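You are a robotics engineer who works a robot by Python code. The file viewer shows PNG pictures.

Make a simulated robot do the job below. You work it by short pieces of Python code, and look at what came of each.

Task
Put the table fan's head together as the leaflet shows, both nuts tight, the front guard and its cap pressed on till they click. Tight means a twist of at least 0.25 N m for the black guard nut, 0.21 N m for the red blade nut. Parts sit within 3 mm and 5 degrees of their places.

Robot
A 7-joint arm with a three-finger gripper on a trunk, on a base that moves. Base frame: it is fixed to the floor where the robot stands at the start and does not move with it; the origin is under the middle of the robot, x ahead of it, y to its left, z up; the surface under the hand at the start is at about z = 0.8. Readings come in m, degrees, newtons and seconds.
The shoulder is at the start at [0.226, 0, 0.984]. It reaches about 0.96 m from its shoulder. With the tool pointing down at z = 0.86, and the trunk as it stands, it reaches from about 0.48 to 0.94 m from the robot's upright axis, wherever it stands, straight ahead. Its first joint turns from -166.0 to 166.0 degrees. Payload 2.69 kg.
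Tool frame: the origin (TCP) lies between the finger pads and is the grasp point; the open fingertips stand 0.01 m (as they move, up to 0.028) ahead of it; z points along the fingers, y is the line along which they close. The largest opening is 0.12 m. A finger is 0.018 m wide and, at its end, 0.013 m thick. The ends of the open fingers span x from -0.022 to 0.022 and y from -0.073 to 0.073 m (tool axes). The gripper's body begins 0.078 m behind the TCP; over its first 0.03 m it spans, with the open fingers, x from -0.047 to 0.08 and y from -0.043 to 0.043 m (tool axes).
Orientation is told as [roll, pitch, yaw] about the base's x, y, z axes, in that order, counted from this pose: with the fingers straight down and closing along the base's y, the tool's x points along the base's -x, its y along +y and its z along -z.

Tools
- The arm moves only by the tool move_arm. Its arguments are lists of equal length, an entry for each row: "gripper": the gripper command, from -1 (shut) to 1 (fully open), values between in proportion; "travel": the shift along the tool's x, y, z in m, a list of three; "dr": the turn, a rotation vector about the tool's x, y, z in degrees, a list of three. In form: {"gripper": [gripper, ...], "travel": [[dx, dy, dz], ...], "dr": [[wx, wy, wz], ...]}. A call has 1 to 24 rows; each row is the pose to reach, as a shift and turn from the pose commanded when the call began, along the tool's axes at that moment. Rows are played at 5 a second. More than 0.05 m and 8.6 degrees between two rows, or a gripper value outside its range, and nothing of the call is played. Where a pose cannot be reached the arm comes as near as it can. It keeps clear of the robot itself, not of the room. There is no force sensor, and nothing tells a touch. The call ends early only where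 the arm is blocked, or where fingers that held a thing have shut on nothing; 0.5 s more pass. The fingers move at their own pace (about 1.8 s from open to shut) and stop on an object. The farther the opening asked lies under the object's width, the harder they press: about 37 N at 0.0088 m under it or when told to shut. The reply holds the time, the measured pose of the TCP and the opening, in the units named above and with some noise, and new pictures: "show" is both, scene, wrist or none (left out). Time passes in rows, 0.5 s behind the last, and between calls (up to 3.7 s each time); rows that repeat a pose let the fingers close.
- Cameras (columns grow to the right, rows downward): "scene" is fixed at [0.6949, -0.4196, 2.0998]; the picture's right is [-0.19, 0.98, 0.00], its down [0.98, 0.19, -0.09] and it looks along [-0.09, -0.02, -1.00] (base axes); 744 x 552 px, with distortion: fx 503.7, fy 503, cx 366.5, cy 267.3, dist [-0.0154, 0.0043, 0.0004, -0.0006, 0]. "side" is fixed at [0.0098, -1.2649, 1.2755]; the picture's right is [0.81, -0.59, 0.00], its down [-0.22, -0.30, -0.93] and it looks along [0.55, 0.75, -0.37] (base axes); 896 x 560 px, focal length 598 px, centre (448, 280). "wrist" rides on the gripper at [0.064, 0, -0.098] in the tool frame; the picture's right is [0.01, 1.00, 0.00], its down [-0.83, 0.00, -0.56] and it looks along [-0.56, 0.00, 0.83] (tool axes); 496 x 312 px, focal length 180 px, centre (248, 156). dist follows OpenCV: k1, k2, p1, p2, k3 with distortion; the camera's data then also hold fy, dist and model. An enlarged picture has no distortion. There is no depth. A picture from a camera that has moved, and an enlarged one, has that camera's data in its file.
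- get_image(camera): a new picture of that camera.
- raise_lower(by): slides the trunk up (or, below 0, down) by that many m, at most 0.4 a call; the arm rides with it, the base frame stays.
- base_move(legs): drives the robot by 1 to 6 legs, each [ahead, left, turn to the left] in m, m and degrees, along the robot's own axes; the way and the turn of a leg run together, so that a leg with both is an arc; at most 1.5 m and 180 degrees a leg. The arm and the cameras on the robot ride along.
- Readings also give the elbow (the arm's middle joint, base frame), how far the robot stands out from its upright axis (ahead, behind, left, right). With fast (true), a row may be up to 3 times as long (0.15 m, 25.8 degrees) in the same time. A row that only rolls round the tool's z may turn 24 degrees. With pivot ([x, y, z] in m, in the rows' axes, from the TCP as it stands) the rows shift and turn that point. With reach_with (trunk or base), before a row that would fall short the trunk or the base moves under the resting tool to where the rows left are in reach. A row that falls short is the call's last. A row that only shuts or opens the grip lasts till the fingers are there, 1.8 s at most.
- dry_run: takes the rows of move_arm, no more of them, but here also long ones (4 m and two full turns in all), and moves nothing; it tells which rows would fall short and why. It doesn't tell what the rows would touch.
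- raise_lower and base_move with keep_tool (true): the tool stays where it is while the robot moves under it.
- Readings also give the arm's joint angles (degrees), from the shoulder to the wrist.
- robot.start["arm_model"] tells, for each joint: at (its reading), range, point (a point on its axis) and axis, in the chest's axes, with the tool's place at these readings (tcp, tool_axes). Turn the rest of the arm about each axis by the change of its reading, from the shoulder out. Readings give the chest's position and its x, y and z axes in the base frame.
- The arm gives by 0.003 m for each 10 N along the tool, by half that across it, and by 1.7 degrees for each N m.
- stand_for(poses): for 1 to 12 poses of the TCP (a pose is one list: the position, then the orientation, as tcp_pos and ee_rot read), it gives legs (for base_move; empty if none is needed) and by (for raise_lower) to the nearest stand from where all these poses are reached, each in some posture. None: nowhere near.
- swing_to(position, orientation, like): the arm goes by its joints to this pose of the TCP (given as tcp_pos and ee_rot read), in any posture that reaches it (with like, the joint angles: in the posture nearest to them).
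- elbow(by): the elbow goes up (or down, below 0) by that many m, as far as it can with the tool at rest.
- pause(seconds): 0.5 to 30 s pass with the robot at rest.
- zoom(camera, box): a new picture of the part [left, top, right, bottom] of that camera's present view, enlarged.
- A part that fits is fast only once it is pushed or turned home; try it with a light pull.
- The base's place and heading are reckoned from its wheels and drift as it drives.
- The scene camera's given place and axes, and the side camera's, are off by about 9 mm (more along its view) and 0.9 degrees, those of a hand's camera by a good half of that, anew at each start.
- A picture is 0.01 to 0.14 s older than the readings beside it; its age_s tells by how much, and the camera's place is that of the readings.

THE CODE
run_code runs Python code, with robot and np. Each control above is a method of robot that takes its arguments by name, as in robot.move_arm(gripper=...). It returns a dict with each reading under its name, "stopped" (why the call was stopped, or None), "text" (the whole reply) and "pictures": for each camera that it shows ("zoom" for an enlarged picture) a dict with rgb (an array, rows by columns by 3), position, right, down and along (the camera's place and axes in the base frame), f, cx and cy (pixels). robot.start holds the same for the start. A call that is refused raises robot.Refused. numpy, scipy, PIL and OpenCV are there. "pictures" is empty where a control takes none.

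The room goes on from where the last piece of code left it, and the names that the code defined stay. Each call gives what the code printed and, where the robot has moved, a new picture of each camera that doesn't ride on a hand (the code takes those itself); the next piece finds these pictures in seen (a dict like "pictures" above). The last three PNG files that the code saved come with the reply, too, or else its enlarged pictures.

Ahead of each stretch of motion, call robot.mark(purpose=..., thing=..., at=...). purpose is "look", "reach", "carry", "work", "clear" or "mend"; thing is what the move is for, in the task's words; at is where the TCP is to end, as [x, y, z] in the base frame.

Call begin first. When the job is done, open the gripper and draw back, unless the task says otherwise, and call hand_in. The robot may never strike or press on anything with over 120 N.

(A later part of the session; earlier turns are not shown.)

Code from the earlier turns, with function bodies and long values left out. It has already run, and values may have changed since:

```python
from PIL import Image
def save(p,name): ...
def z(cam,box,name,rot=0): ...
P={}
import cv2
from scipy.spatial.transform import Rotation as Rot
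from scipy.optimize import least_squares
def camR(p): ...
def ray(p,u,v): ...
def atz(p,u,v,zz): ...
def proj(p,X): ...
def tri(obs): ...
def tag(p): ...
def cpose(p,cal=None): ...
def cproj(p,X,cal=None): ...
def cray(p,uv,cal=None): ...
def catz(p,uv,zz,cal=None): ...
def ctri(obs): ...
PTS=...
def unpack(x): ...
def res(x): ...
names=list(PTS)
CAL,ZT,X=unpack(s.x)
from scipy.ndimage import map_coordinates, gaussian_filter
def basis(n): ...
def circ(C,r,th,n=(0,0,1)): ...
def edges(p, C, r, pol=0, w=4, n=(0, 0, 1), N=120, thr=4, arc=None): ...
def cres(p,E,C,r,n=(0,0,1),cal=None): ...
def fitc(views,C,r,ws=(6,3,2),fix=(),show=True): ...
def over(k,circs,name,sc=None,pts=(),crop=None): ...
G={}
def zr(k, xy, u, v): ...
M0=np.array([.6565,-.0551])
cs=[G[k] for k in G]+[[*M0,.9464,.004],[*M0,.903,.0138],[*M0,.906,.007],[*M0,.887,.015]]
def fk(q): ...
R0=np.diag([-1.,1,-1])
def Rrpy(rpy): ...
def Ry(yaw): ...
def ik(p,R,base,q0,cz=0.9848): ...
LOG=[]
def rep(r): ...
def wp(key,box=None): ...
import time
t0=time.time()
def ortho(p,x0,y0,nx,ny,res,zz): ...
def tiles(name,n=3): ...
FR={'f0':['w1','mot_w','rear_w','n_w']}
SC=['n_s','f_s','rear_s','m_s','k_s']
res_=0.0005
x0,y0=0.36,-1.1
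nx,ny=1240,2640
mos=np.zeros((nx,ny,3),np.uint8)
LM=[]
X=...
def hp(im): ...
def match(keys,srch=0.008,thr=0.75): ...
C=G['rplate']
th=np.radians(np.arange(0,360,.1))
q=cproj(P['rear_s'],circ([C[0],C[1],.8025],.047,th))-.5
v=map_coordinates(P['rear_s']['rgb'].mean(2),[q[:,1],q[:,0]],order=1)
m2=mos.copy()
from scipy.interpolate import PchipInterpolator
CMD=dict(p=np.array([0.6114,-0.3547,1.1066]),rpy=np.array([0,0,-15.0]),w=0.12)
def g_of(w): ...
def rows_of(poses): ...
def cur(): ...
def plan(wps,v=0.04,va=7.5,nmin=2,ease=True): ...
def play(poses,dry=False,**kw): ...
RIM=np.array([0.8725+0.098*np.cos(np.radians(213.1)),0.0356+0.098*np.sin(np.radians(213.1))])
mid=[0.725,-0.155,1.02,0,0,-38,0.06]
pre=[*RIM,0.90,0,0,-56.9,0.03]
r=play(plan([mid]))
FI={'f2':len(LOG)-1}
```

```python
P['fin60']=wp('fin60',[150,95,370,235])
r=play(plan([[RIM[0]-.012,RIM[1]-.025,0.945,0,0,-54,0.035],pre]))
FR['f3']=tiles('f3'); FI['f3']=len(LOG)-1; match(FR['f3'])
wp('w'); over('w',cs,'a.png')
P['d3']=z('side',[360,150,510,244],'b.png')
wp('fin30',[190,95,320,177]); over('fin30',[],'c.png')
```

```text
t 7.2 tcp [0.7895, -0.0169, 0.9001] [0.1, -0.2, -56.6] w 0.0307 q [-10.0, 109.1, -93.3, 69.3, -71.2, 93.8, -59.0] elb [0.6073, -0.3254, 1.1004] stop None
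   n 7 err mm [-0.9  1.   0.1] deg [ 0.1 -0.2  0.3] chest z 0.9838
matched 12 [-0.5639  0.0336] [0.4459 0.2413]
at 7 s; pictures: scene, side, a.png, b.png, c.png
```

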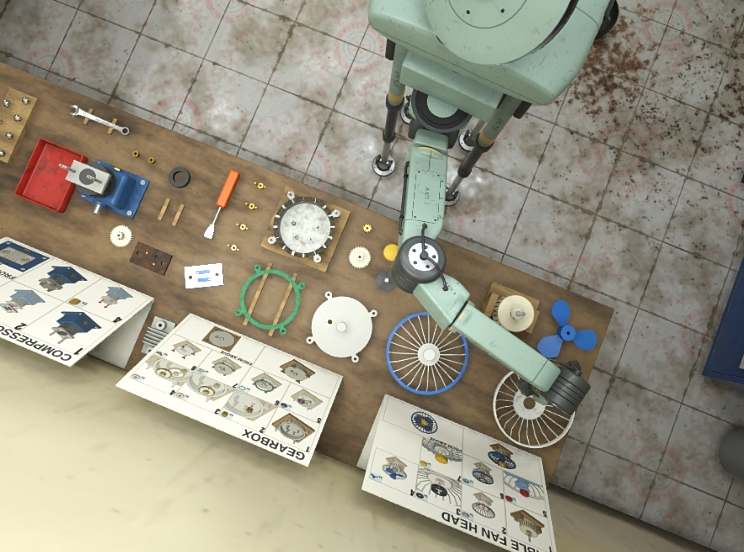

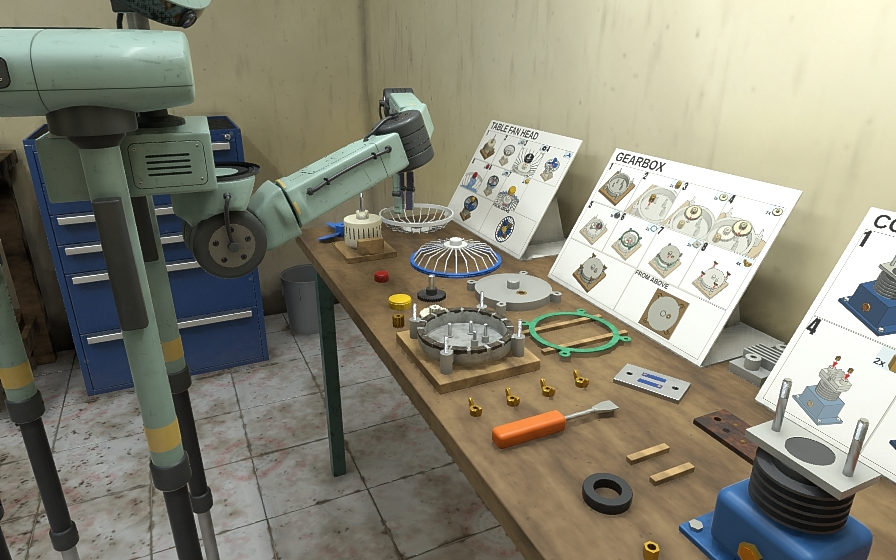

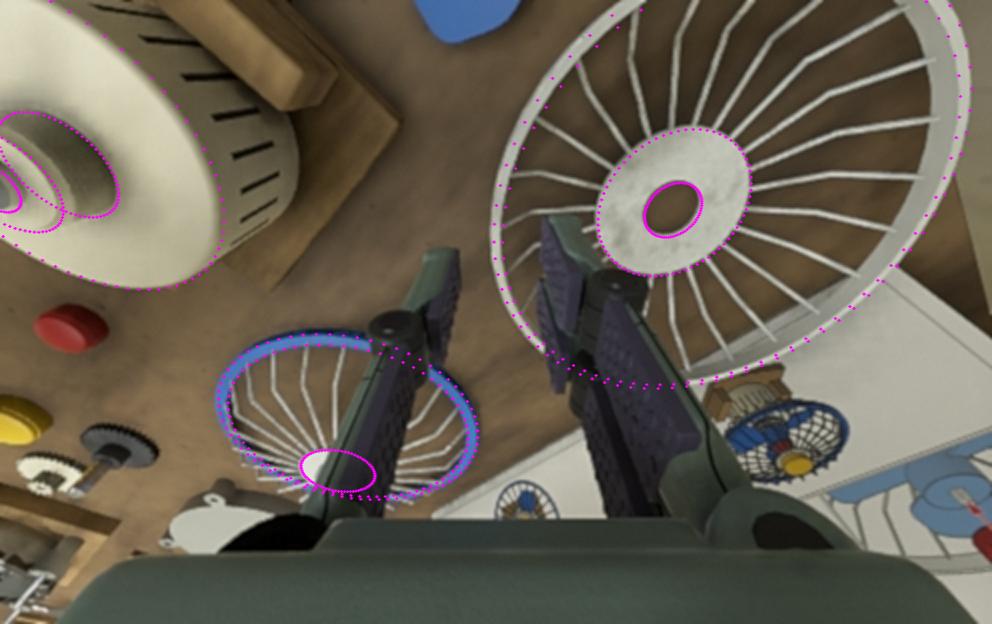

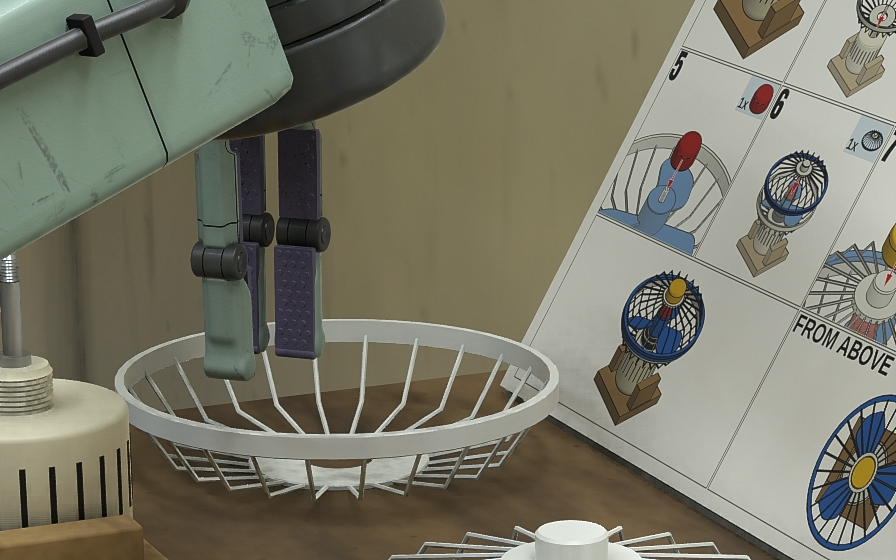

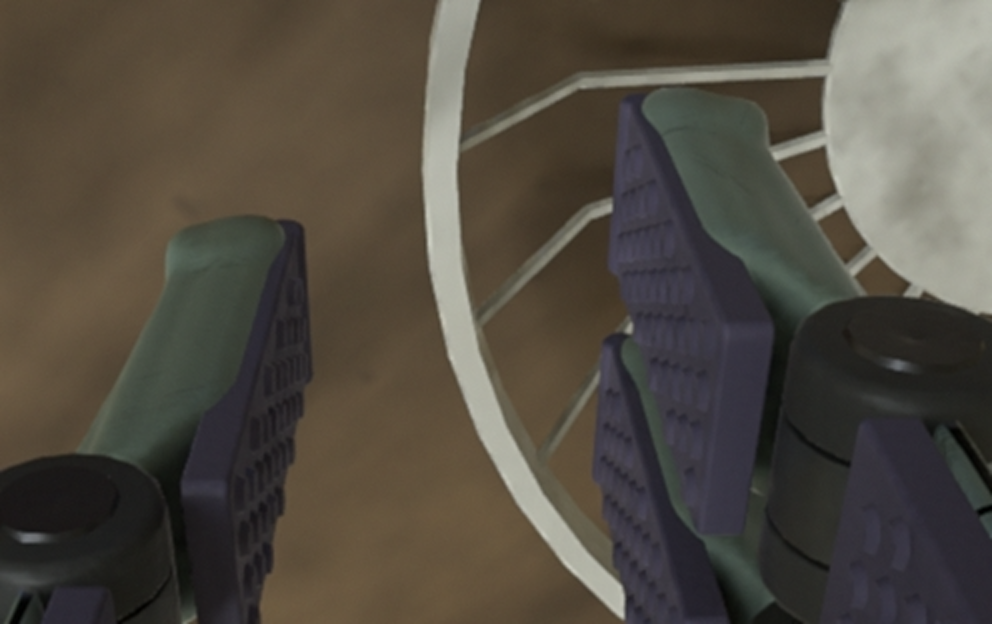

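```python
LOG.append({k:v for k,v in robot.start.items() if k!='pictures'}); FI['f0']=len(LOG)-1; FI['f1']=0
def fkpose(L):
    t,R,_=fk(np.array(L['joint angles'])); Rc=np.array(L['chest axes']); return Rc.T@t+L['chest position'],Rc.T@R
for f in ['f0','f1','f2','f3']:
    L=LOG[FI[f]];p=P[FR[f][0]]; Rt=Rrpy(L['ee_rot'])
    print(f,Rt.T@(p['position']-np.array(L['tcp_pos']))*1000,Rot.from_matrix(Rt.T@camR(p)).as_euler('xyz',degrees=True))
    t,R=fkpose(L); print('   fk',R.T@(p['position']-t)*1000,Rot.from_matrix(R.T@camR(p)).as_euler('xyz',degrees=True))
```

```text
f0 [ 63.8711  -1.1    -97.9887] [-33.9719  -0.0339  89.7659]
   fk [ 63.2982   0.4084 -98.4825] [-33.8525  -0.0376  89.7441]
f1 [ 63.6093   0.2912 -98.6891] [-33.9098   0.1663  89.84  ]
   fk [ 64.145   -0.1034 -98.4055] [-33.7751   0.0467  89.8264]
f2 [ 64.6124   0.0052 -99.0887] [-33.801   -0.2203  89.8014]
   fk [ 65.653   -0.8886 -98.6726] [-33.8431  -0.1075  89.711 ]
f3 [ 63.2576   0.1809 -97.4212] [-33.7831  -0.1003  89.7184]
   fk [ 63.4224  -1.111  -98.507 ] [-33.7472  -0.0424  89.702 ]
at 7 s; pictures: none, as the robot has not moved
```

```python
HEp=np.array([.0640,-.0002,-.0983]); HER=Rot.from_euler('xyz',[-33.85,-.04,89.77],degrees=True).as_matrix()
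TF={}
def setframe(f,keys=None):
    keys=FR[f] if keys is None else keys
    if f not in TF:
        L=LOG[FI[f]];p=P[keys[0]]
        Rc=camR(p)@HER.T; pc=p['position']-Rc@HEp; t,R=fkpose(L)
        TF[f]=((pc*1+np.array(L['tcp_pos'])*1+t*.6)/2.6,Rot.from_matrix([Rc,Rrpy(L['ee_rot']),R]).mean().as_matrix())
        CAL[f]=np.zeros(6)
    for k in keys: P[k]['_f']=f; P[k]['_t']='wrist'; P[k]['_R']=None
def tool(f,cal=None):
    cal=CAL if cal is None else cal
    t,R=TF[f]; c=cal[f]; return t+c[:3],cv2.Rodrigues(c[3:6])[0]@R
def cpose(p,cal=None):
    cal=CAL if cal is None else cal
    if '_f' in p:
        t,Rt=tool(p['_f'],cal); c=cal['wrist']; return t+Rt@(HEp+c[:3]),Rt@cv2.Rodrigues(c[3:6])[0]@HER
    if '_R' not in p: p['_R']=camR(p); p['_t']=tag(p)
    assert p['_t']!='wrist'
    c=cal[p['_t']]; R=p['_R']
    return np.array(p['position'])+R@c[:3],R@cv2.Rodrigues(c[3:6])[0]
CAL['wrist']=np.r_[HER@CAL['wrist'][:3],HER@CAL['wrist'][3:]]
for f in FR: setframe(f)
setframe('f2',['fin60']);setframe('f3',['fin30','w'])
CUR='f3'
def wp(key,box=None):
    p=robot.get_image(camera='wrist')['pictures']['wrist'] if box is None else robot.zoom(camera='wrist',box=[int(b) for b in box])['pictures']['zoom']
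    P[key]=p; setframe(CUR,[key]); return p
def frame(f,til=True):
    global CUR
    CUR=f; FI[f]=len(LOG)-1; wp('w'); P[f]=P['w']
    if til: FR[f]=tiles(f); match(FR[f],.005)
# fingertip obs: (pic, frame, finger centre x, side, edge sign, u, v)
FT=[('fin30','f3',0,-1,1,151.5,111),('fin30','f3',0,-1,-1,156,189),('fin30','f3',1,1,1,310.5,49),('fin30','f3',1,1,-1,304,133),('fin30','f3',-1,1,1,301.5,169),('fin30','f3',-1,1,-1,296.5,239),('d3','f3',-1,1,1,275,357),('d3','f3',-1,1,-1,315,359)]
FG=np.array([.013,.009,0,.027])
def BA(frames):
    global CAL,ZT,FG,X
    keys=['scene','side','wrist']+frames; nk=len(keys)*6
    groups={}
    for i,l in enumerate(LM):
        for k,uv in l['obs'].items():
            if P[k].get('_f',frames[0]) in frames: groups.setdefault(k,[]).append((i,*uv))
    groups={k:np.array(v) for k,v in groups.items()}
    src={k:[i for i,l in enumerate(LM) if l['k']==k] for k in SC}
    def un(x):
        cal=dict(CAL); cal.update({k:x[6*i:6*i+6].copy() for i,k in enumerate(keys)}); return cal,x[nk],x[nk+1:nk+5],x[nk+5:].reshape(-1,3)
    def res(x,parts=False):
        cal,zt,fg,Xp=un(x); r=[];pr=[]
        XL=np.zeros((len(LM),3))
        for k,ii in src.items():
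            if ii: XL[ii]=catz(P[k],[LM[i]['uv'] for i in ii],zt,cal)
        for k,g in groups.items():
            sg=.0008 if P[k]['_t']=='side' else .0003
            r.append(((catz(P[k],g[:,1:],zt,cal)-XL[g[:,0].astype(int)])[:,:2]/sg).ravel())
        for n,Xi in zip(names,Xp):
            for k,u,v in PTS[n]: r.append((cproj(P[k],Xi,cal)[0]-[u,v])/.8)
        for k,f,c,sd,e,u,v in FT:
            t,R=tool(f,cal); w=LOG[FI[f]]['grip_width']
            r.append((cproj(P[k],t+R@[c*fg[0]+e*fg[1],sd*(w/2+fg[2]),fg[3]],cal)[0]-[u,v])/1.2)
        r=np.concatenate(r)
        if parts: return r
        r=np.sign(r)*np.sqrt(4*np.log1p(r**2/4))
        g=lambda n:Xp[names.index(n)]
        pr+=[(g(a)[2]-g('A')[2])/0.0003 for a in 'BCD']
        pr+=list((fg-[.013,.009,0,.0275])/[.0004,.0005,.0004,.001])
        for c in('scene','side'): pr+=list(cal[c][:3]/[.006,.006,.01])+list(cal[c][3:]/np.radians(.6))
        pr+=list(cal['wrist'][:3]/.004)+list(cal['wrist'][3:]/np.radians(.35))
        for f in frames:
            pr+=list(cal[f]/(np.r_[[.0003]*3,np.radians([.06]*3)] if f!='f0' else np.r_[.005,.005,.0003,np.radians([.06,.06,.5])]))
        return np.r_[r,pr]
    s=least_squares(res,np.r_[np.concatenate([CAL[k] for k in keys]),ZT,FG,X.ravel()],x_scale=0.001,max_nfev=25)
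    CAL,ZT,FG,X=un(s.x); sd=np.sqrt(np.diag(np.linalg.inv(s.jac.T@s.jac)))
    for i,c in enumerate(keys): print(c,np.round(CAL[c][:3]*1000,2),np.round(np.degrees(CAL[c][3:]),2),'sd',np.round(sd[6*i:6*i+3]*1000,2))
    rr=res(s.x,True); print('table',round(ZT,4),'FG',FG,'cost',round(s.cost),len(rr),'med',np.median(abs(rr)).round(2),'ft',rr[-2*len(FT):].round(1))
    for n in('tip','rhole','blade','nut','knob','red','cap'): print(n,X[names.index(n)],end='; ')
    print()
BA(['f0','f1','f2','f3'])
```

```text
Traceback (most recent call last):
  File "code21", line 78, in <module>
    BA(['f0','f1','f2','f3'])
    ~~^^^^^^^^^^^^^^^^^^^^^^^
  File "code21", line 72, in BA
    s=least_squares(res,np.r_[np.concatenate([CAL[k] for k in keys]),ZT,FG,X.ravel()],x_scale=0.001,max_nfev=25)
  File "code21", line 65, in res
    pr+=[(g(a)[2]-g('A')[2])/0.0003 for a in 'BCD']
          ~^^^
  File "code21", line 64, in <lambda>
    g=lambda n:Xp[names.index(n)]
               ~~^^^^^^^^^^^^^^^^
IndexError: index 1 is out of bounds for axis 0 with size 1
at 7 s; pictures: none, as the robot has not moved
```

```python
X=np.array([ctri(PTS[n])[0] for n in names])
BA(['f0','f1','f2','f3'])
```

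```text
scene [ 9.89  3.59 10.91] [-0.9  -0.    0.53] sd [1.2  1.63 1.66]
side [-3.69  5.45  2.16] [0.24 0.39 0.06] sd [1.76 1.19 1.95]
wrist [ 1.46 -1.8  -2.45] [-0.24  0.06  0.14] sd [0.28 0.16 1.06]
f0 [-0.99 -0.71 -0.3 ] [0.04 0.01 0.1 ] sd [0.46 0.47 0.23]
f1 [-0.15 -0.16 -0.31] [0.01 0.   0.04] sd [0.27 0.26 0.21]
f2 [ 0.29 -0.17  0.45] [-0.05  0.   -0.03] sd [0.21 0.2  0.19]
f3 [-0.13  0.3   0.18] [ 0.01  0.01 -0.01] sd [0.26 0.26 0.25]
table 0.8003 FG [0.013  0.009  0.0002 0.0274] cost 129 488 med 0.21 ft [ 0.1  0.5  0.2 -0.3 -0.  -0.5  0.   0.7 -0.1 -0.3 -0.3 -0.5  1.4 -1.1  0.3  0.3]
tip [ 0.6553 -0.0553  0.946 ]; rhole [0.869  0.0384 0.8027]; blade [0.6782 0.0968 0.8307]; nut [ 0.4626 -0.9453  0.8135]; knob [ 0.7914 -0.2376  0.8546]; red [ 0.5971 -0.2355  0.816 ]; cap [ 0.5567 -0.3705  0.8166];
at 7 s; pictures: none, as the robot has not moved
```

```python
wp('g3',[270,40,410,150])
G['rhole']=fitc([('rear_s',1),('rear_w',1),('g3',1)],[.869,.0384,.8027],.0155,ws=(3,2))
G['rplate']=fitc([('rear_s',-1),('rear_w',-1),('g3',-1)],[.869,.0384,.8027],.041,ws=(3,2))
C=G['rplate']
G['rrim_i']=fitc([('rear_s',1),('m_d',1),('d3',1)]+[(k,1) for k in FR['f3']],[C[0],C[1],.842],.096,ws=(2,1.5))
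G['rrim_o']=fitc([('rear_s',-1),('m_d',-1),('d3',-1)]+[(k,-1) for k in FR['f3']],[C[0],C[1],.842],.100,ws=(2,1.5))
M0=X[names.index('tip')][:2].copy()
G['mot']=fitc([('m_s',-1,(20,160)),('mot_w',-1,(-100,60)),('m_d',-1,(-20,130))],[*M0,.8846],.044,ws=(3,2))
th=np.radians(np.arange(0,360,.1));q=cproj(P['rear_s'],circ([C[0],C[1],.8025],.047,th))-.5
v=map_coordinates(P['rear_s']['rgb'].mean(2),[q[:,1],q[:,0]],order=1)
print('spoke phase',np.degrees(np.angle((v*np.exp(24j*th)).sum()))/24%15)
def rpy_of(R): return Rot.from_matrix(R@R0).as_euler('xyz',degrees=True)
for f in('f2','f3'):
    t,R=tool(f); c=LOG[FI[f]]['cmd']; print(f,(t-c[:3])*1000,rpy_of(R)-c[3:6])
over('d3',[G['rrim_i'],G['rrim_o'],G['rrim_o']-[0,0,.01,0],G['rplate']],'a.png',sc=2,crop=(100,280,580,520))
```

```text
[0.8689 0.038  0.8033 0.0154] [(120, 0.19), (120, 0.23), (115, 0.07)]
[0.8689 0.0379 0.8026 0.041 ] [(108, 0.1), (117, 0.27), (106, 0.19)]
[0.869  0.0382 0.8428 0.0957] [(119, 0.18), (112, 0.17), (106, 0.15), (16, 0.31), (15, 0.99), (21, 0.22), (34, 0.53), (6, 0.12), (18, 0.43)]
[0.8689 0.038  0.8423 0.0998] [(115, 0.19), (105, 0.25), (101, 0.22), (9, 0.76), (11, 0.62), (21, 0.17), (32, 0.2), (10, 0.18), (18, 0.12)]
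[ 0.6554 -0.055   0.8846  0.0434] [(120, 0.13), (112, 0.07), (112, 0.34)]
spoke phase 3.121108645583853
f2 [ 0.1017  1.4182 -0.2796] [0.163  0.1009 0.2311]
f3 [-0.5374  1.2941 -0.3259] [ 0.0528 -0.1774  0.2979]
at 7 s; pictures: a.png
```

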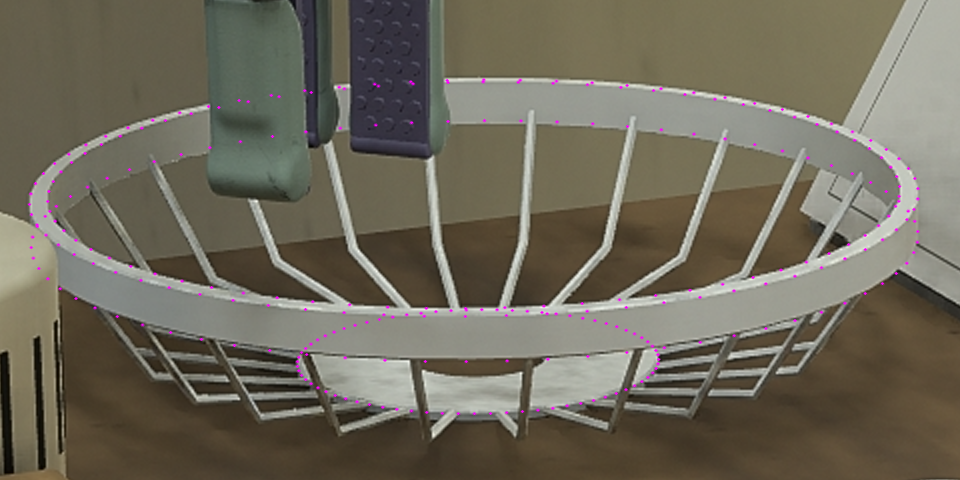

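```python
OFF=np.array([-.0004,.0013,-.0003])
gp=np.r_[C[:2]+.0965*np.array([np.cos(np.radians(213.1)),np.sin(np.radians(213.1))]),.8585]
robot.mark(purpose='reach',thing='rear guard',at=gp.tolist())
g=[*(gp-OFF),0,0,-57.2,.022]
ps=list(plan([g],v=.025))
ps+=[np.r_[g[:6],0.0]]*2
r=play(ps)
frame('f4',False)
over('w',[G[k] for k in('rhole','rplate','rrim_i','rrim_o')],'a.png')
P['d4']=z('side',[350,160,500,254],'b.png'); over('d4',[G[k] for k in('rhole','rplate','rrim_i','rrim_o')],'b.png')
```

```text
t 9.5 tcp [0.7891, -0.0152, 0.8606] [0.1, 0.0, -57.0] w 0.0062 q [-9.2, 106.3, -94.9, 72.2, -73.0, 90.3, -57.2] elb [0.6113, -0.3288, 1.0821] stop None
   n 6 err mm [0.7 0.9 1.8] deg [0.1 0.  0.2] chest z 0.9838
at 10 s; pictures: scene, side, a.png, b.png
```

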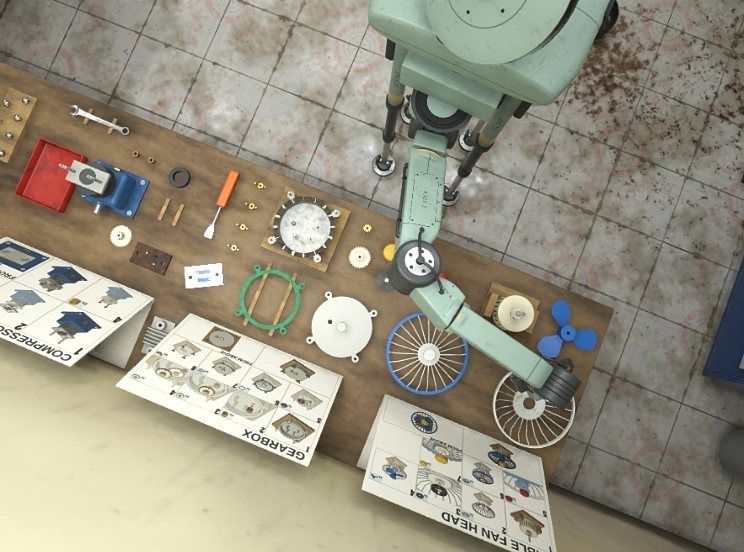

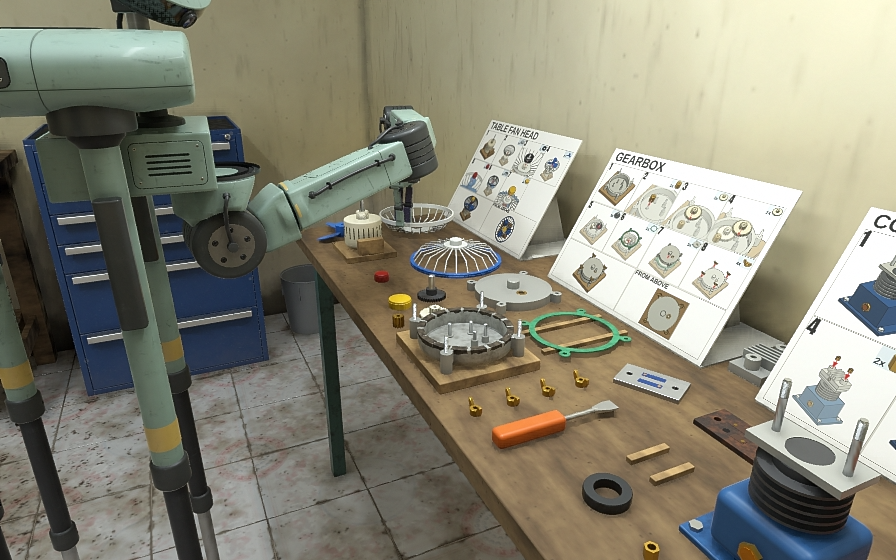

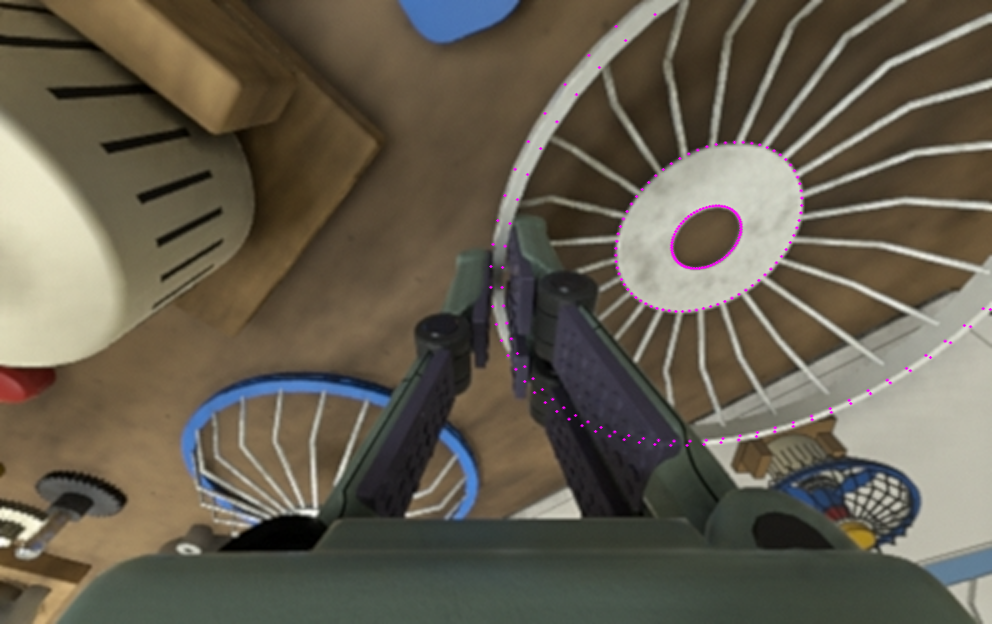

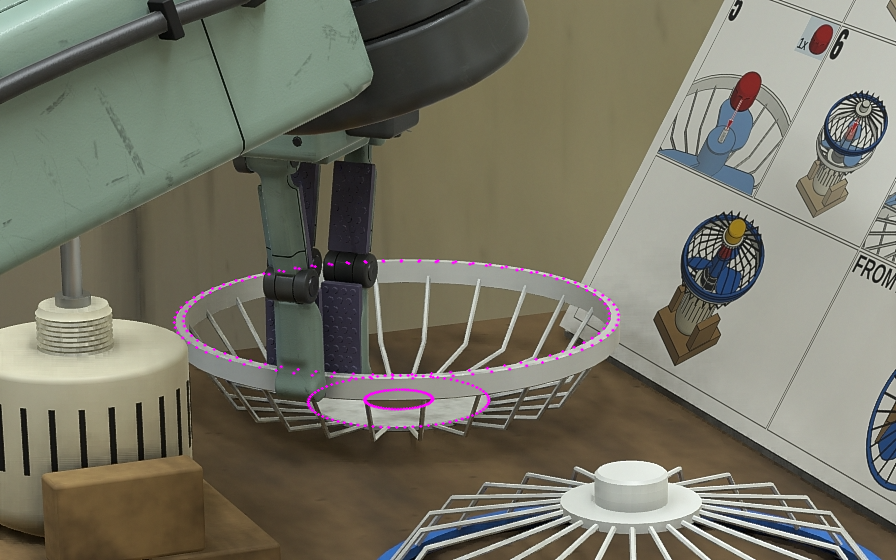

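```python
M0=np.array([.6553,-.0552])
tp=np.array([M0[0]-.0965,M0[1],1.025])-OFF
c=cur()
ps=plan([[c[0],c[1],0.93,0,0,-57.2,0],[c[0]-.04,c[1]-.008,1.015,0,0,-63,0],[c[0]-.13,c[1]-.025,1.038,0,0,-77,0],[*tp,0,0,-90.3,0]],v=.035)
play(ps,dry=True)
robot.mark(purpose='carry',thing='rear guard',at=[tp[0],tp[1],0.946])
r=play(ps)
frame('f5')
MC=lambda:[[*M0,.946,.0032],[*M0,.9023,.0135],[*M0,.9055,.007],[*M0,.886,.015],[*M0,.8846,.0434]]
over('w',MC(),'a.png')
P['d5']=z('side',[290,135,440,229],'b.png')
P['s5']=z('scene',[462,268,602,372],'c.png')
```

```text
13 every row is in reach
t 12.5 tcp [0.5578, -0.0561, 1.0263] [0.1, 0.0, -90.3] w 0.0062 q [4.1, 116.5, -65.3, 106.0, -56.9, 103.6, 7.3] elb [0.5691, -0.4037, 1.1597] stop None
   n 13 err mm [-1.4  0.4  1. ] deg [0.1 0.  0. ] chest z 0.9835
matched 3 [-0.004   1.7305] [0.1803 0.0008]
at 13 s; pictures: scene, side, a.png, b.png, c.png
```

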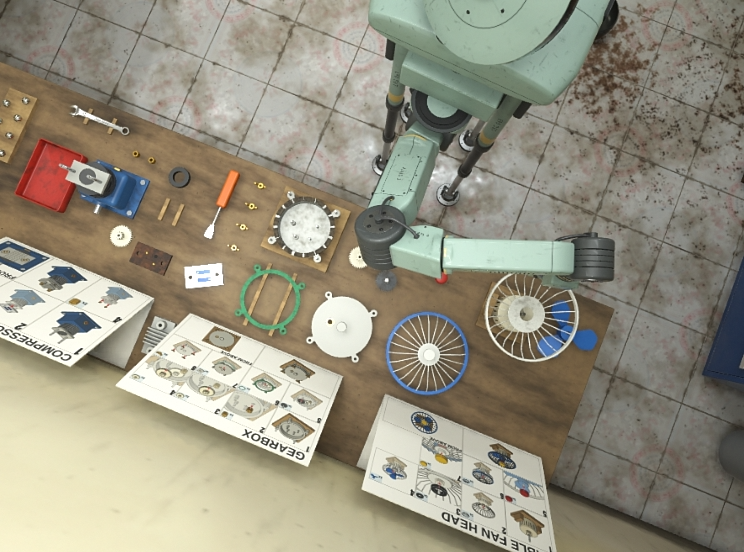

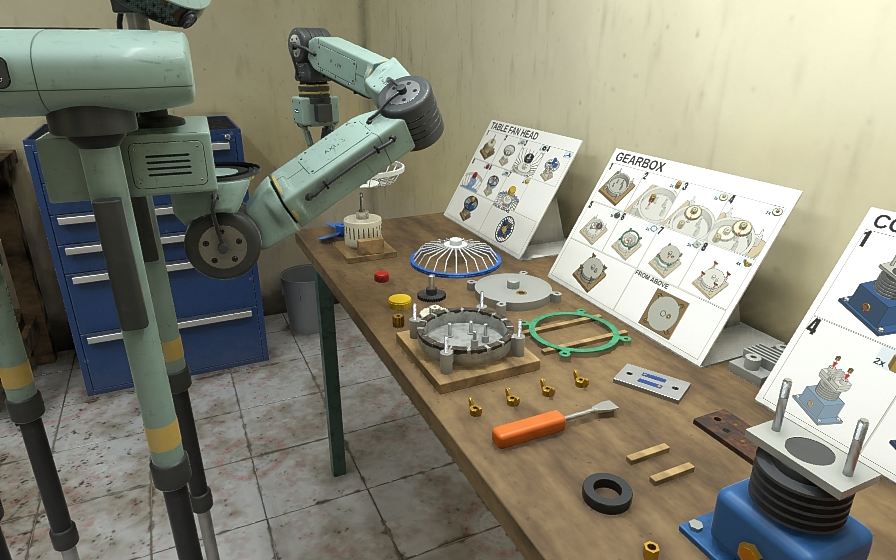

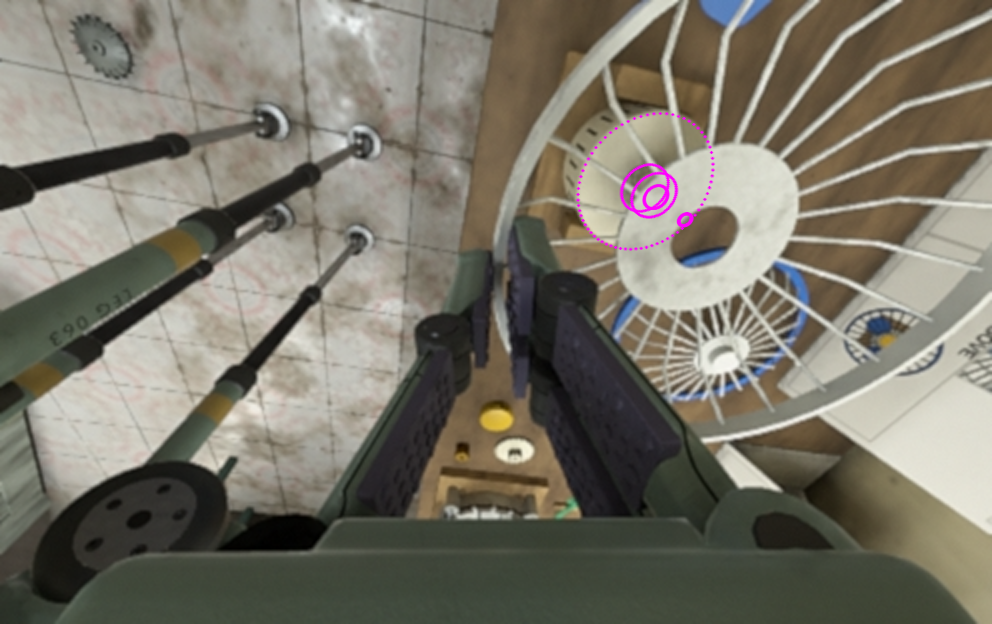

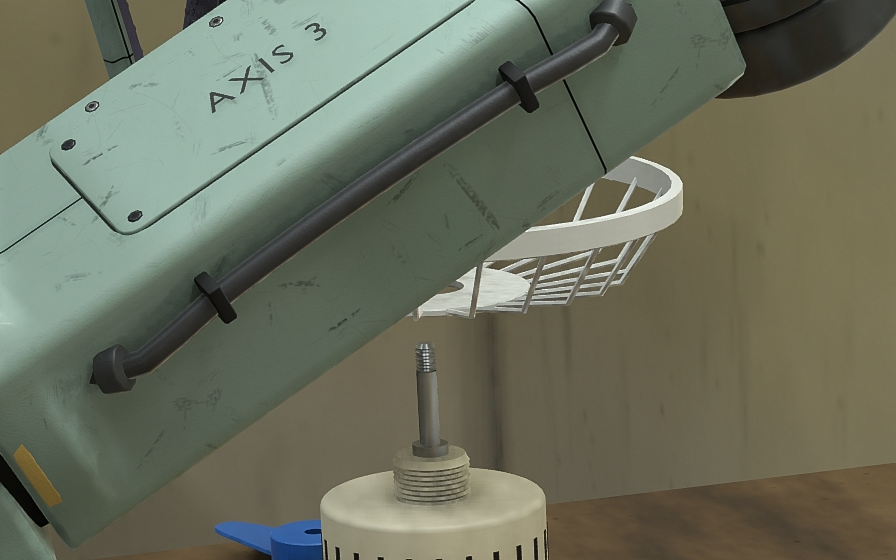

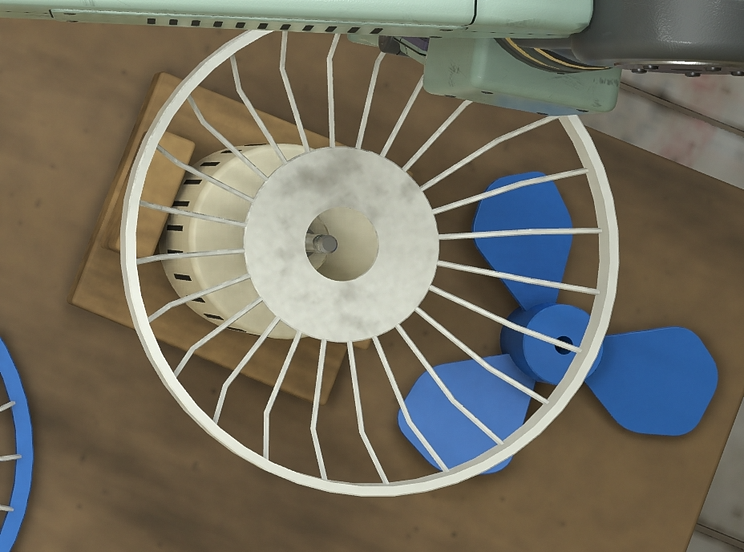

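```python
def nvec(x): n=np.array([x[3],x[4],1.]); return n/np.linalg.norm(n)
def body(x,model): n=nvec(x); return [np.r_[x[:3]+n*dz,r,n] for dz,r,*_ in model]
def fitb(keys,model,x0,ws=(5,3,2),fix=(),prior=None):
    x=np.array(x0,float); free=[i for i in range(5) if i not in fix]
    for w in ws:
        Es=[]
        for k in keys:
            for i,(c,m) in enumerate(zip(body(x,model),model)):
                if len(m)>3 and k not in m[3]: continue
                Es.append((P[k],i,edges(P[k],c[:3],c[3],m[2],w,c[4:],arc=m[3][k] if len(m)>3 else None),k))
        def f(y):
            xx=x.copy(); xx[free]=y; b=body(xx,model); return np.concatenate([cres(p,E,b[i][:3],b[i][3],b[i][4:]) for p,i,E,k in Es])
        s=least_squares(f,x[free],loss='cauchy',f_scale=.5,x_scale=1e-3); x[free]=s.x
    b=body(x,model)
    print('pose',x[:3],'tilt deg',np.degrees(x[3:]).round(2),[(k,i,len(E),round(float(np.median(abs(cres(p,E,b[i][:3],b[i][3],b[i][4:])))),2)) for p,i,E,k in Es if len(E)>20])
    return x
REAR=[(.003,.0154,1),(.0023,.0410,-1),(.0425,.0957,1),(.042,.0998,-1)]
wp('g5',[280,50,430,170])
t,R=tool('f5'); print(t,rpy_of(R))
x5=fitb(['s5','g5']+FR['f5'],REAR,[.654,-.056,.965,0,0])
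fitb(['s5','d5'],REAR,x5,ws=(2,2)); fitb(['g5']+FR['f5'],REAR,x5,ws=(2,2))
over('s5',body(x5,REAR)+MC(),'a.png');over('g5',body(x5,REAR)+MC(),'b.png');over('d5',body(x5,REAR)+MC(),'c.png')
```

```text
[ 0.5581 -0.0564  1.0264] [  0.1116   0.0999 -90.3339]
pose [ 0.655  -0.0565  0.965 ] tilt deg [0.58 0.18] [('s5', 0, 97, 0.55), ('s5', 1, 105, 0.48), ('s5', 2, 97, 0.78), ('s5', 3, 84, 0.48), ('g5', 0, 115, 0.18), ('g5', 1, 104, 0.25), ('f5_02', 0, 48, 0.2), ('f5_02', 1, 43, 0.18), ('f5_11', 0, 23, 0.37), ('f5_11', 1, 40, 0.26), ('f5_12', 0, 115, 0.14), ('f5_12', 1, 77, 0.21), ('f5_22', 2, 26, 0.52), ('f5_22', 3, 25, 0.25)]
pose [ 0.6554 -0.0566  0.9656] tilt deg [ 0.77 -0.03] [('s5', 0, 97, 0.25), ('s5', 1, 108, 0.28), ('s5', 2, 101, 0.27), ('s5', 3, 89, 0.16), ('d5', 0, 38, 0.15), ('d5', 1, 43, 0.73), ('d5', 2, 38, 0.22), ('d5', 3, 37, 0.33)]
pose [ 0.6547 -0.0564  0.9654] tilt deg [0.7  0.04] [('g5', 0, 114, 0.15), ('g5', 1, 104, 0.21), ('f5_02', 0, 48, 0.27), ('f5_02', 1, 43, 0.21), ('f5_11', 0, 23, 0.11), ('f5_11', 1, 41, 0.25), ('f5_12', 0, 115, 0.15), ('f5_12', 1, 77, 0.22), ('f5_22', 2, 26, 0.55), ('f5_22', 3, 25, 0.18)]
at 13 s; pictures: a.png, b.png, c.png
```

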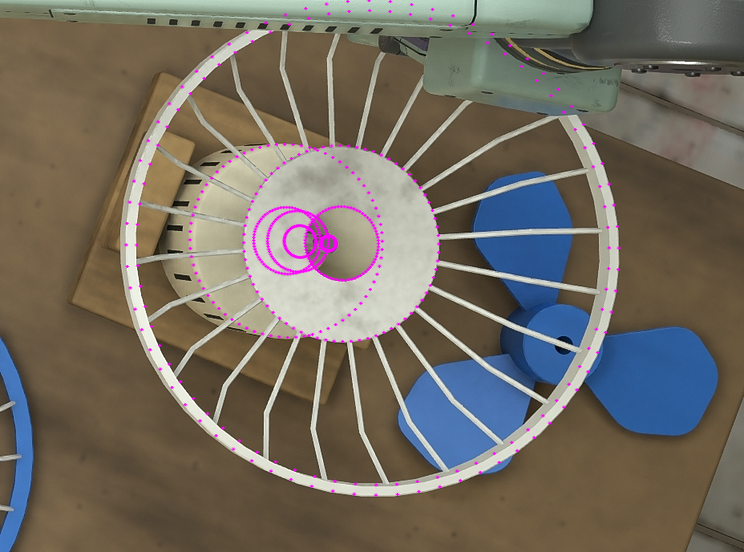

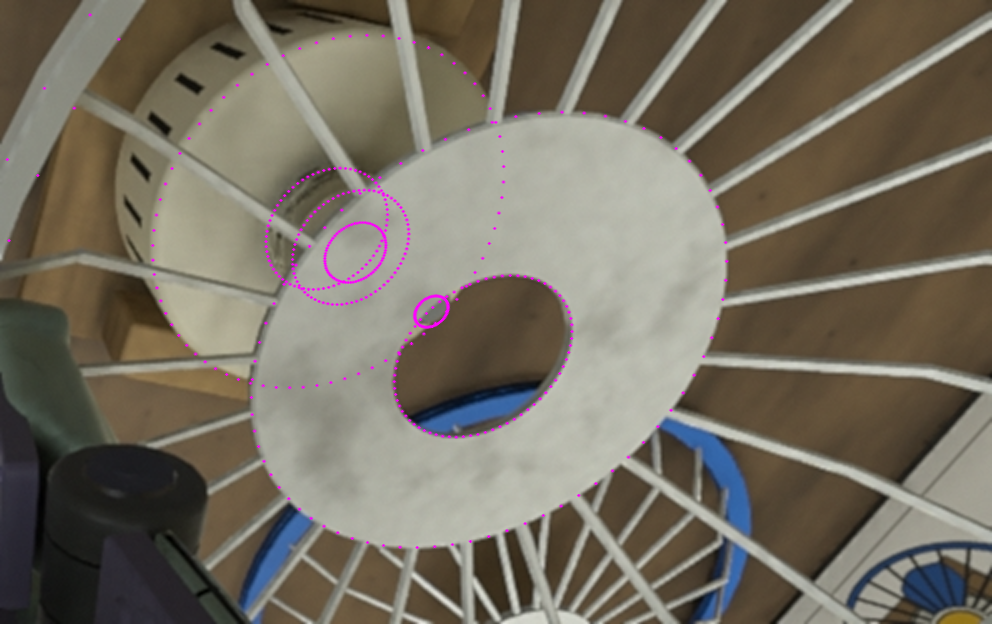

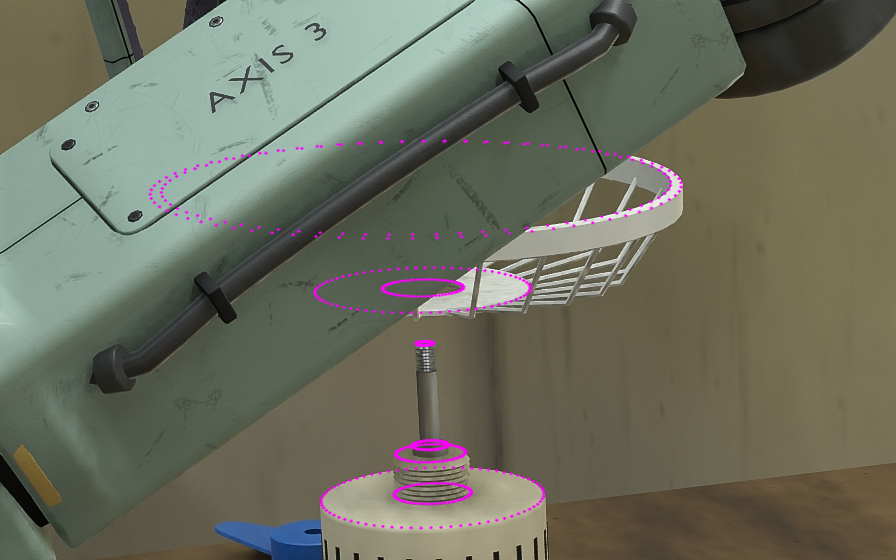

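```python
c=cur(); g=c+[-.0008,.0014,-.0612,.7,0,0,0]
r=play(plan([g],v=.022))
frame('f6')
wp('g6',[280,50,430,170])
P['d6']=z('side',[290,160,440,254],'b.png')
P['s6']=z('scene',[458,270,582,362],'c.png')
x6=fitb(['s6','d6'],REAR,[*M0,.9055,0,0]); fitb(['g6']+FR['f6'],REAR,x6,ws=(3,2))
over('s6',body(x6,REAR)+MC(),'a.png',sc=3,crop=(250,160,470,370));over('g6',body(x6,REAR)+MC(),'b.png');over('d6',body(x6,REAR)+MC(),'c.png')
```

```text
t 13.8 tcp [0.5586, -0.0556, 0.9646] [0.6, 0.1, -90.3] w 0.0062 q [4.8, 112.7, -70.3, 112.9, -61.8, 97.8, 9.2] elb [0.5808, -0.4101, 1.1346] stop None
   n 5 err mm [ 0.2 -0.5  0.5] deg [-0.1  0.1  0. ] chest z 0.9835
matched 5 [0.1645 0.9277] [0.051  0.6249]
pose [ 0.6553 -0.0552  0.9052] tilt deg [ 0.37 -0.05] [('s6', 0, 120, 0.2), ('s6', 1, 105, 0.23), ('s6', 2, 94, 0.32), ('s6', 3, 92, 0.25), ('d6', 0, 113, 0.15), ('d6', 1, 63, 0.37), ('d6', 2, 55, 0.11), ('d6', 3, 54, 0.34)]
pose [ 0.6553 -0.0546  0.9037] tilt deg [ 0.09 -0.12] [('g6', 0, 88, 0.24), ('g6', 1, 88, 0.18), ('f6_02', 0, 27, 0.33), ('f6_02', 1, 28, 0.13), ('f6_11', 0, 26, 0.31), ('f6_11', 1, 36, 0.25), ('f6_12', 0, 84, 0.23), ('f6_12', 1, 69, 0.13)]
at 14 s; pictures: scene, side, a.png, b.png, c.png
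```

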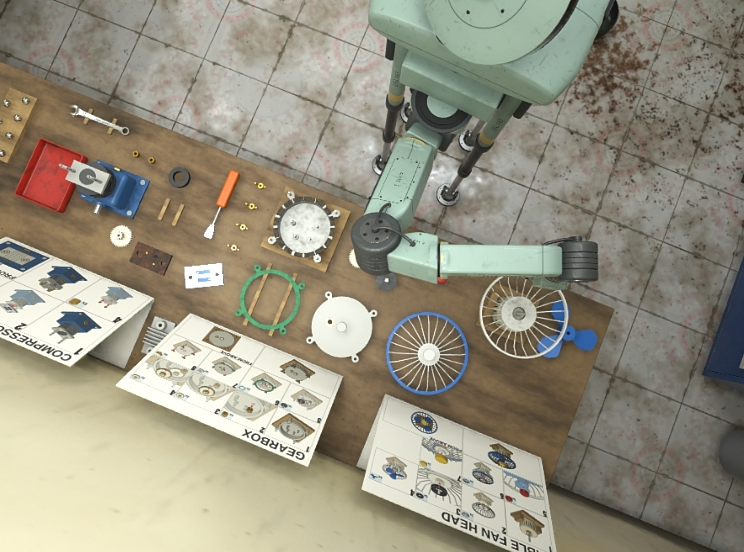

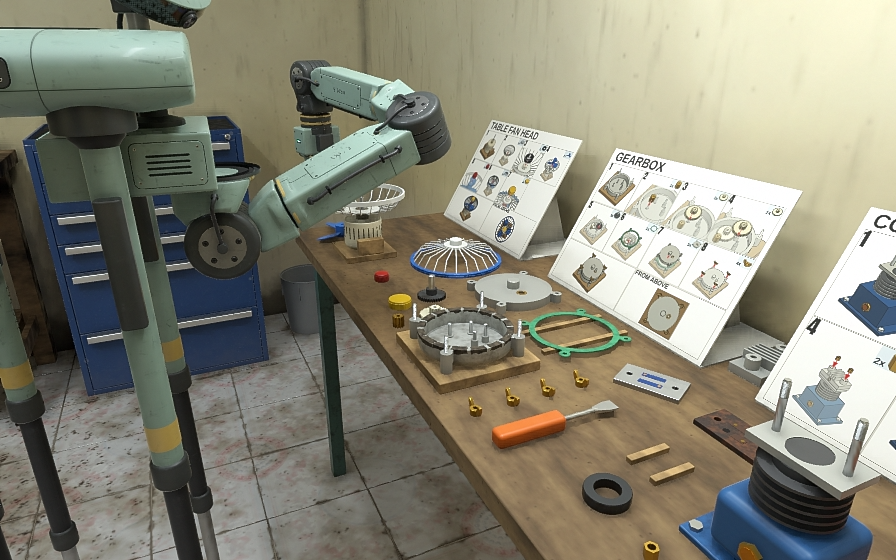

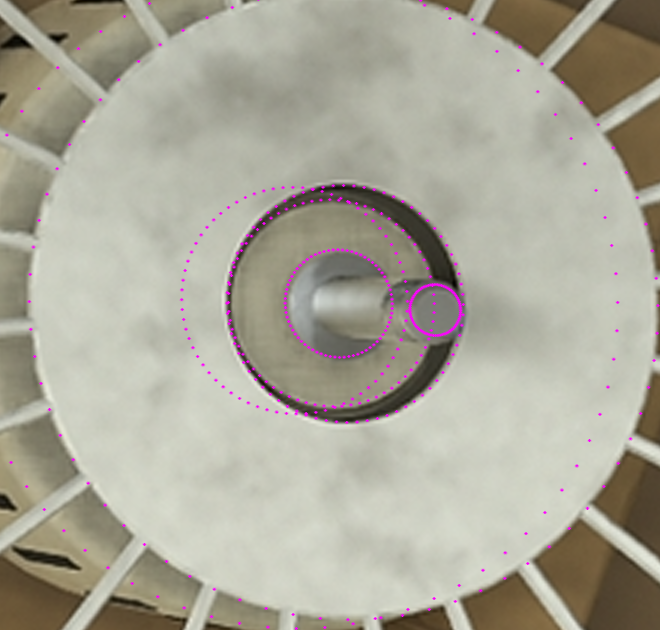

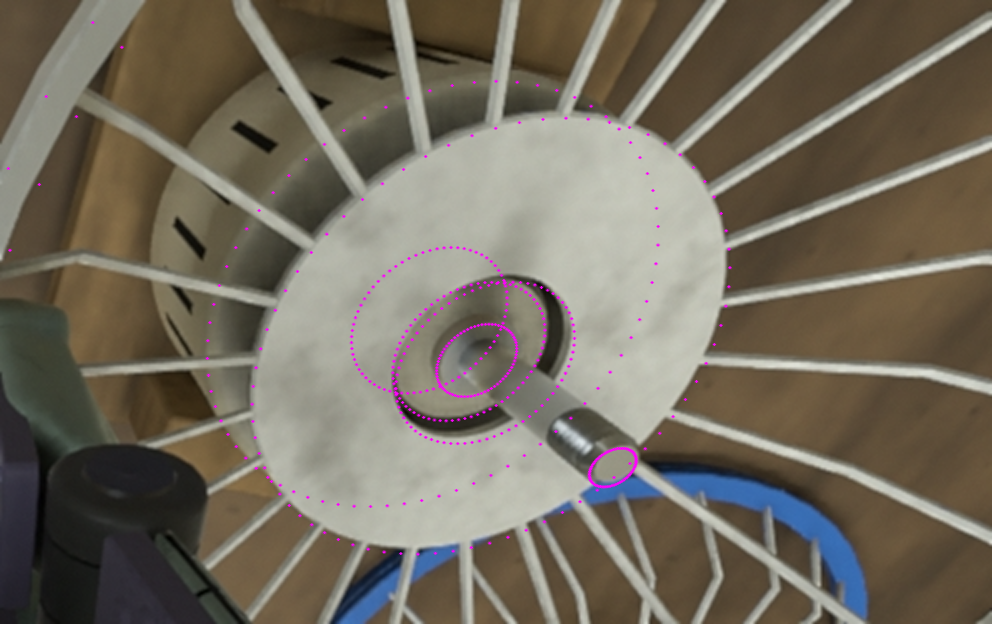

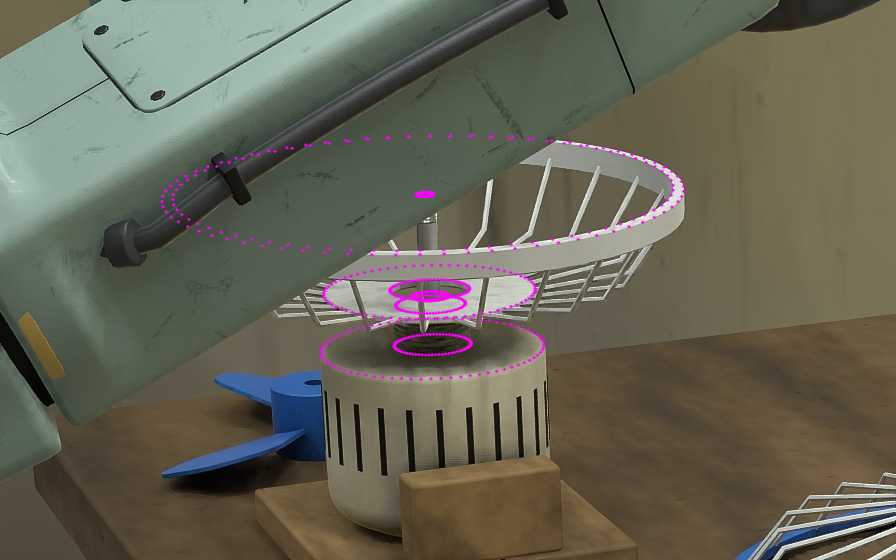

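```python
c=cur(); g=c+[0,0,-.0194,0,0,0,0]
r=play(plan([g],v=.005))
frame('f7',False)
wp('g7',[280,50,430,170])
P['d7']=z('side',[290,160,440,254],'b.png')
P['s7']=z('scene',[458,270,582,362],'c.png')
x7=fitb(['s7','d7'],REAR,[*M0,.886,0,0])
over('s7',body(x7,REAR)+MC(),'a.png');over('g7',[],'b.png');over('d7',[],'c.png')
```

```text
t 15.4 tcp [0.558, -0.0554, 0.9459] [0.6, 0.1, -90.3] w 0.0062 q [5.0, 111.6, -72.1, 114.6, -63.5, 96.1, 9.7] elb [0.5834, -0.4124, 1.1247] stop None
   n 6 err mm [-0.4 -0.3  1.2] deg [-0.1  0.1  0. ] chest z 0.9836
pose [ 0.6554 -0.0546  0.8855] tilt deg [ 0.36 -0.1 ] [('s7', 0, 80, 0.58), ('s7', 1, 102, 0.73), ('s7', 2, 93, 0.29), ('s7', 3, 90, 0.18), ('d7', 0, 83, 0.13), ('d7', 1, 56, 0.34), ('d7', 2, 59, 0.11), ('d7', 3, 65, 0.26)]
at 15 s; pictures: scene, side, a.png, b.png, c.png
```

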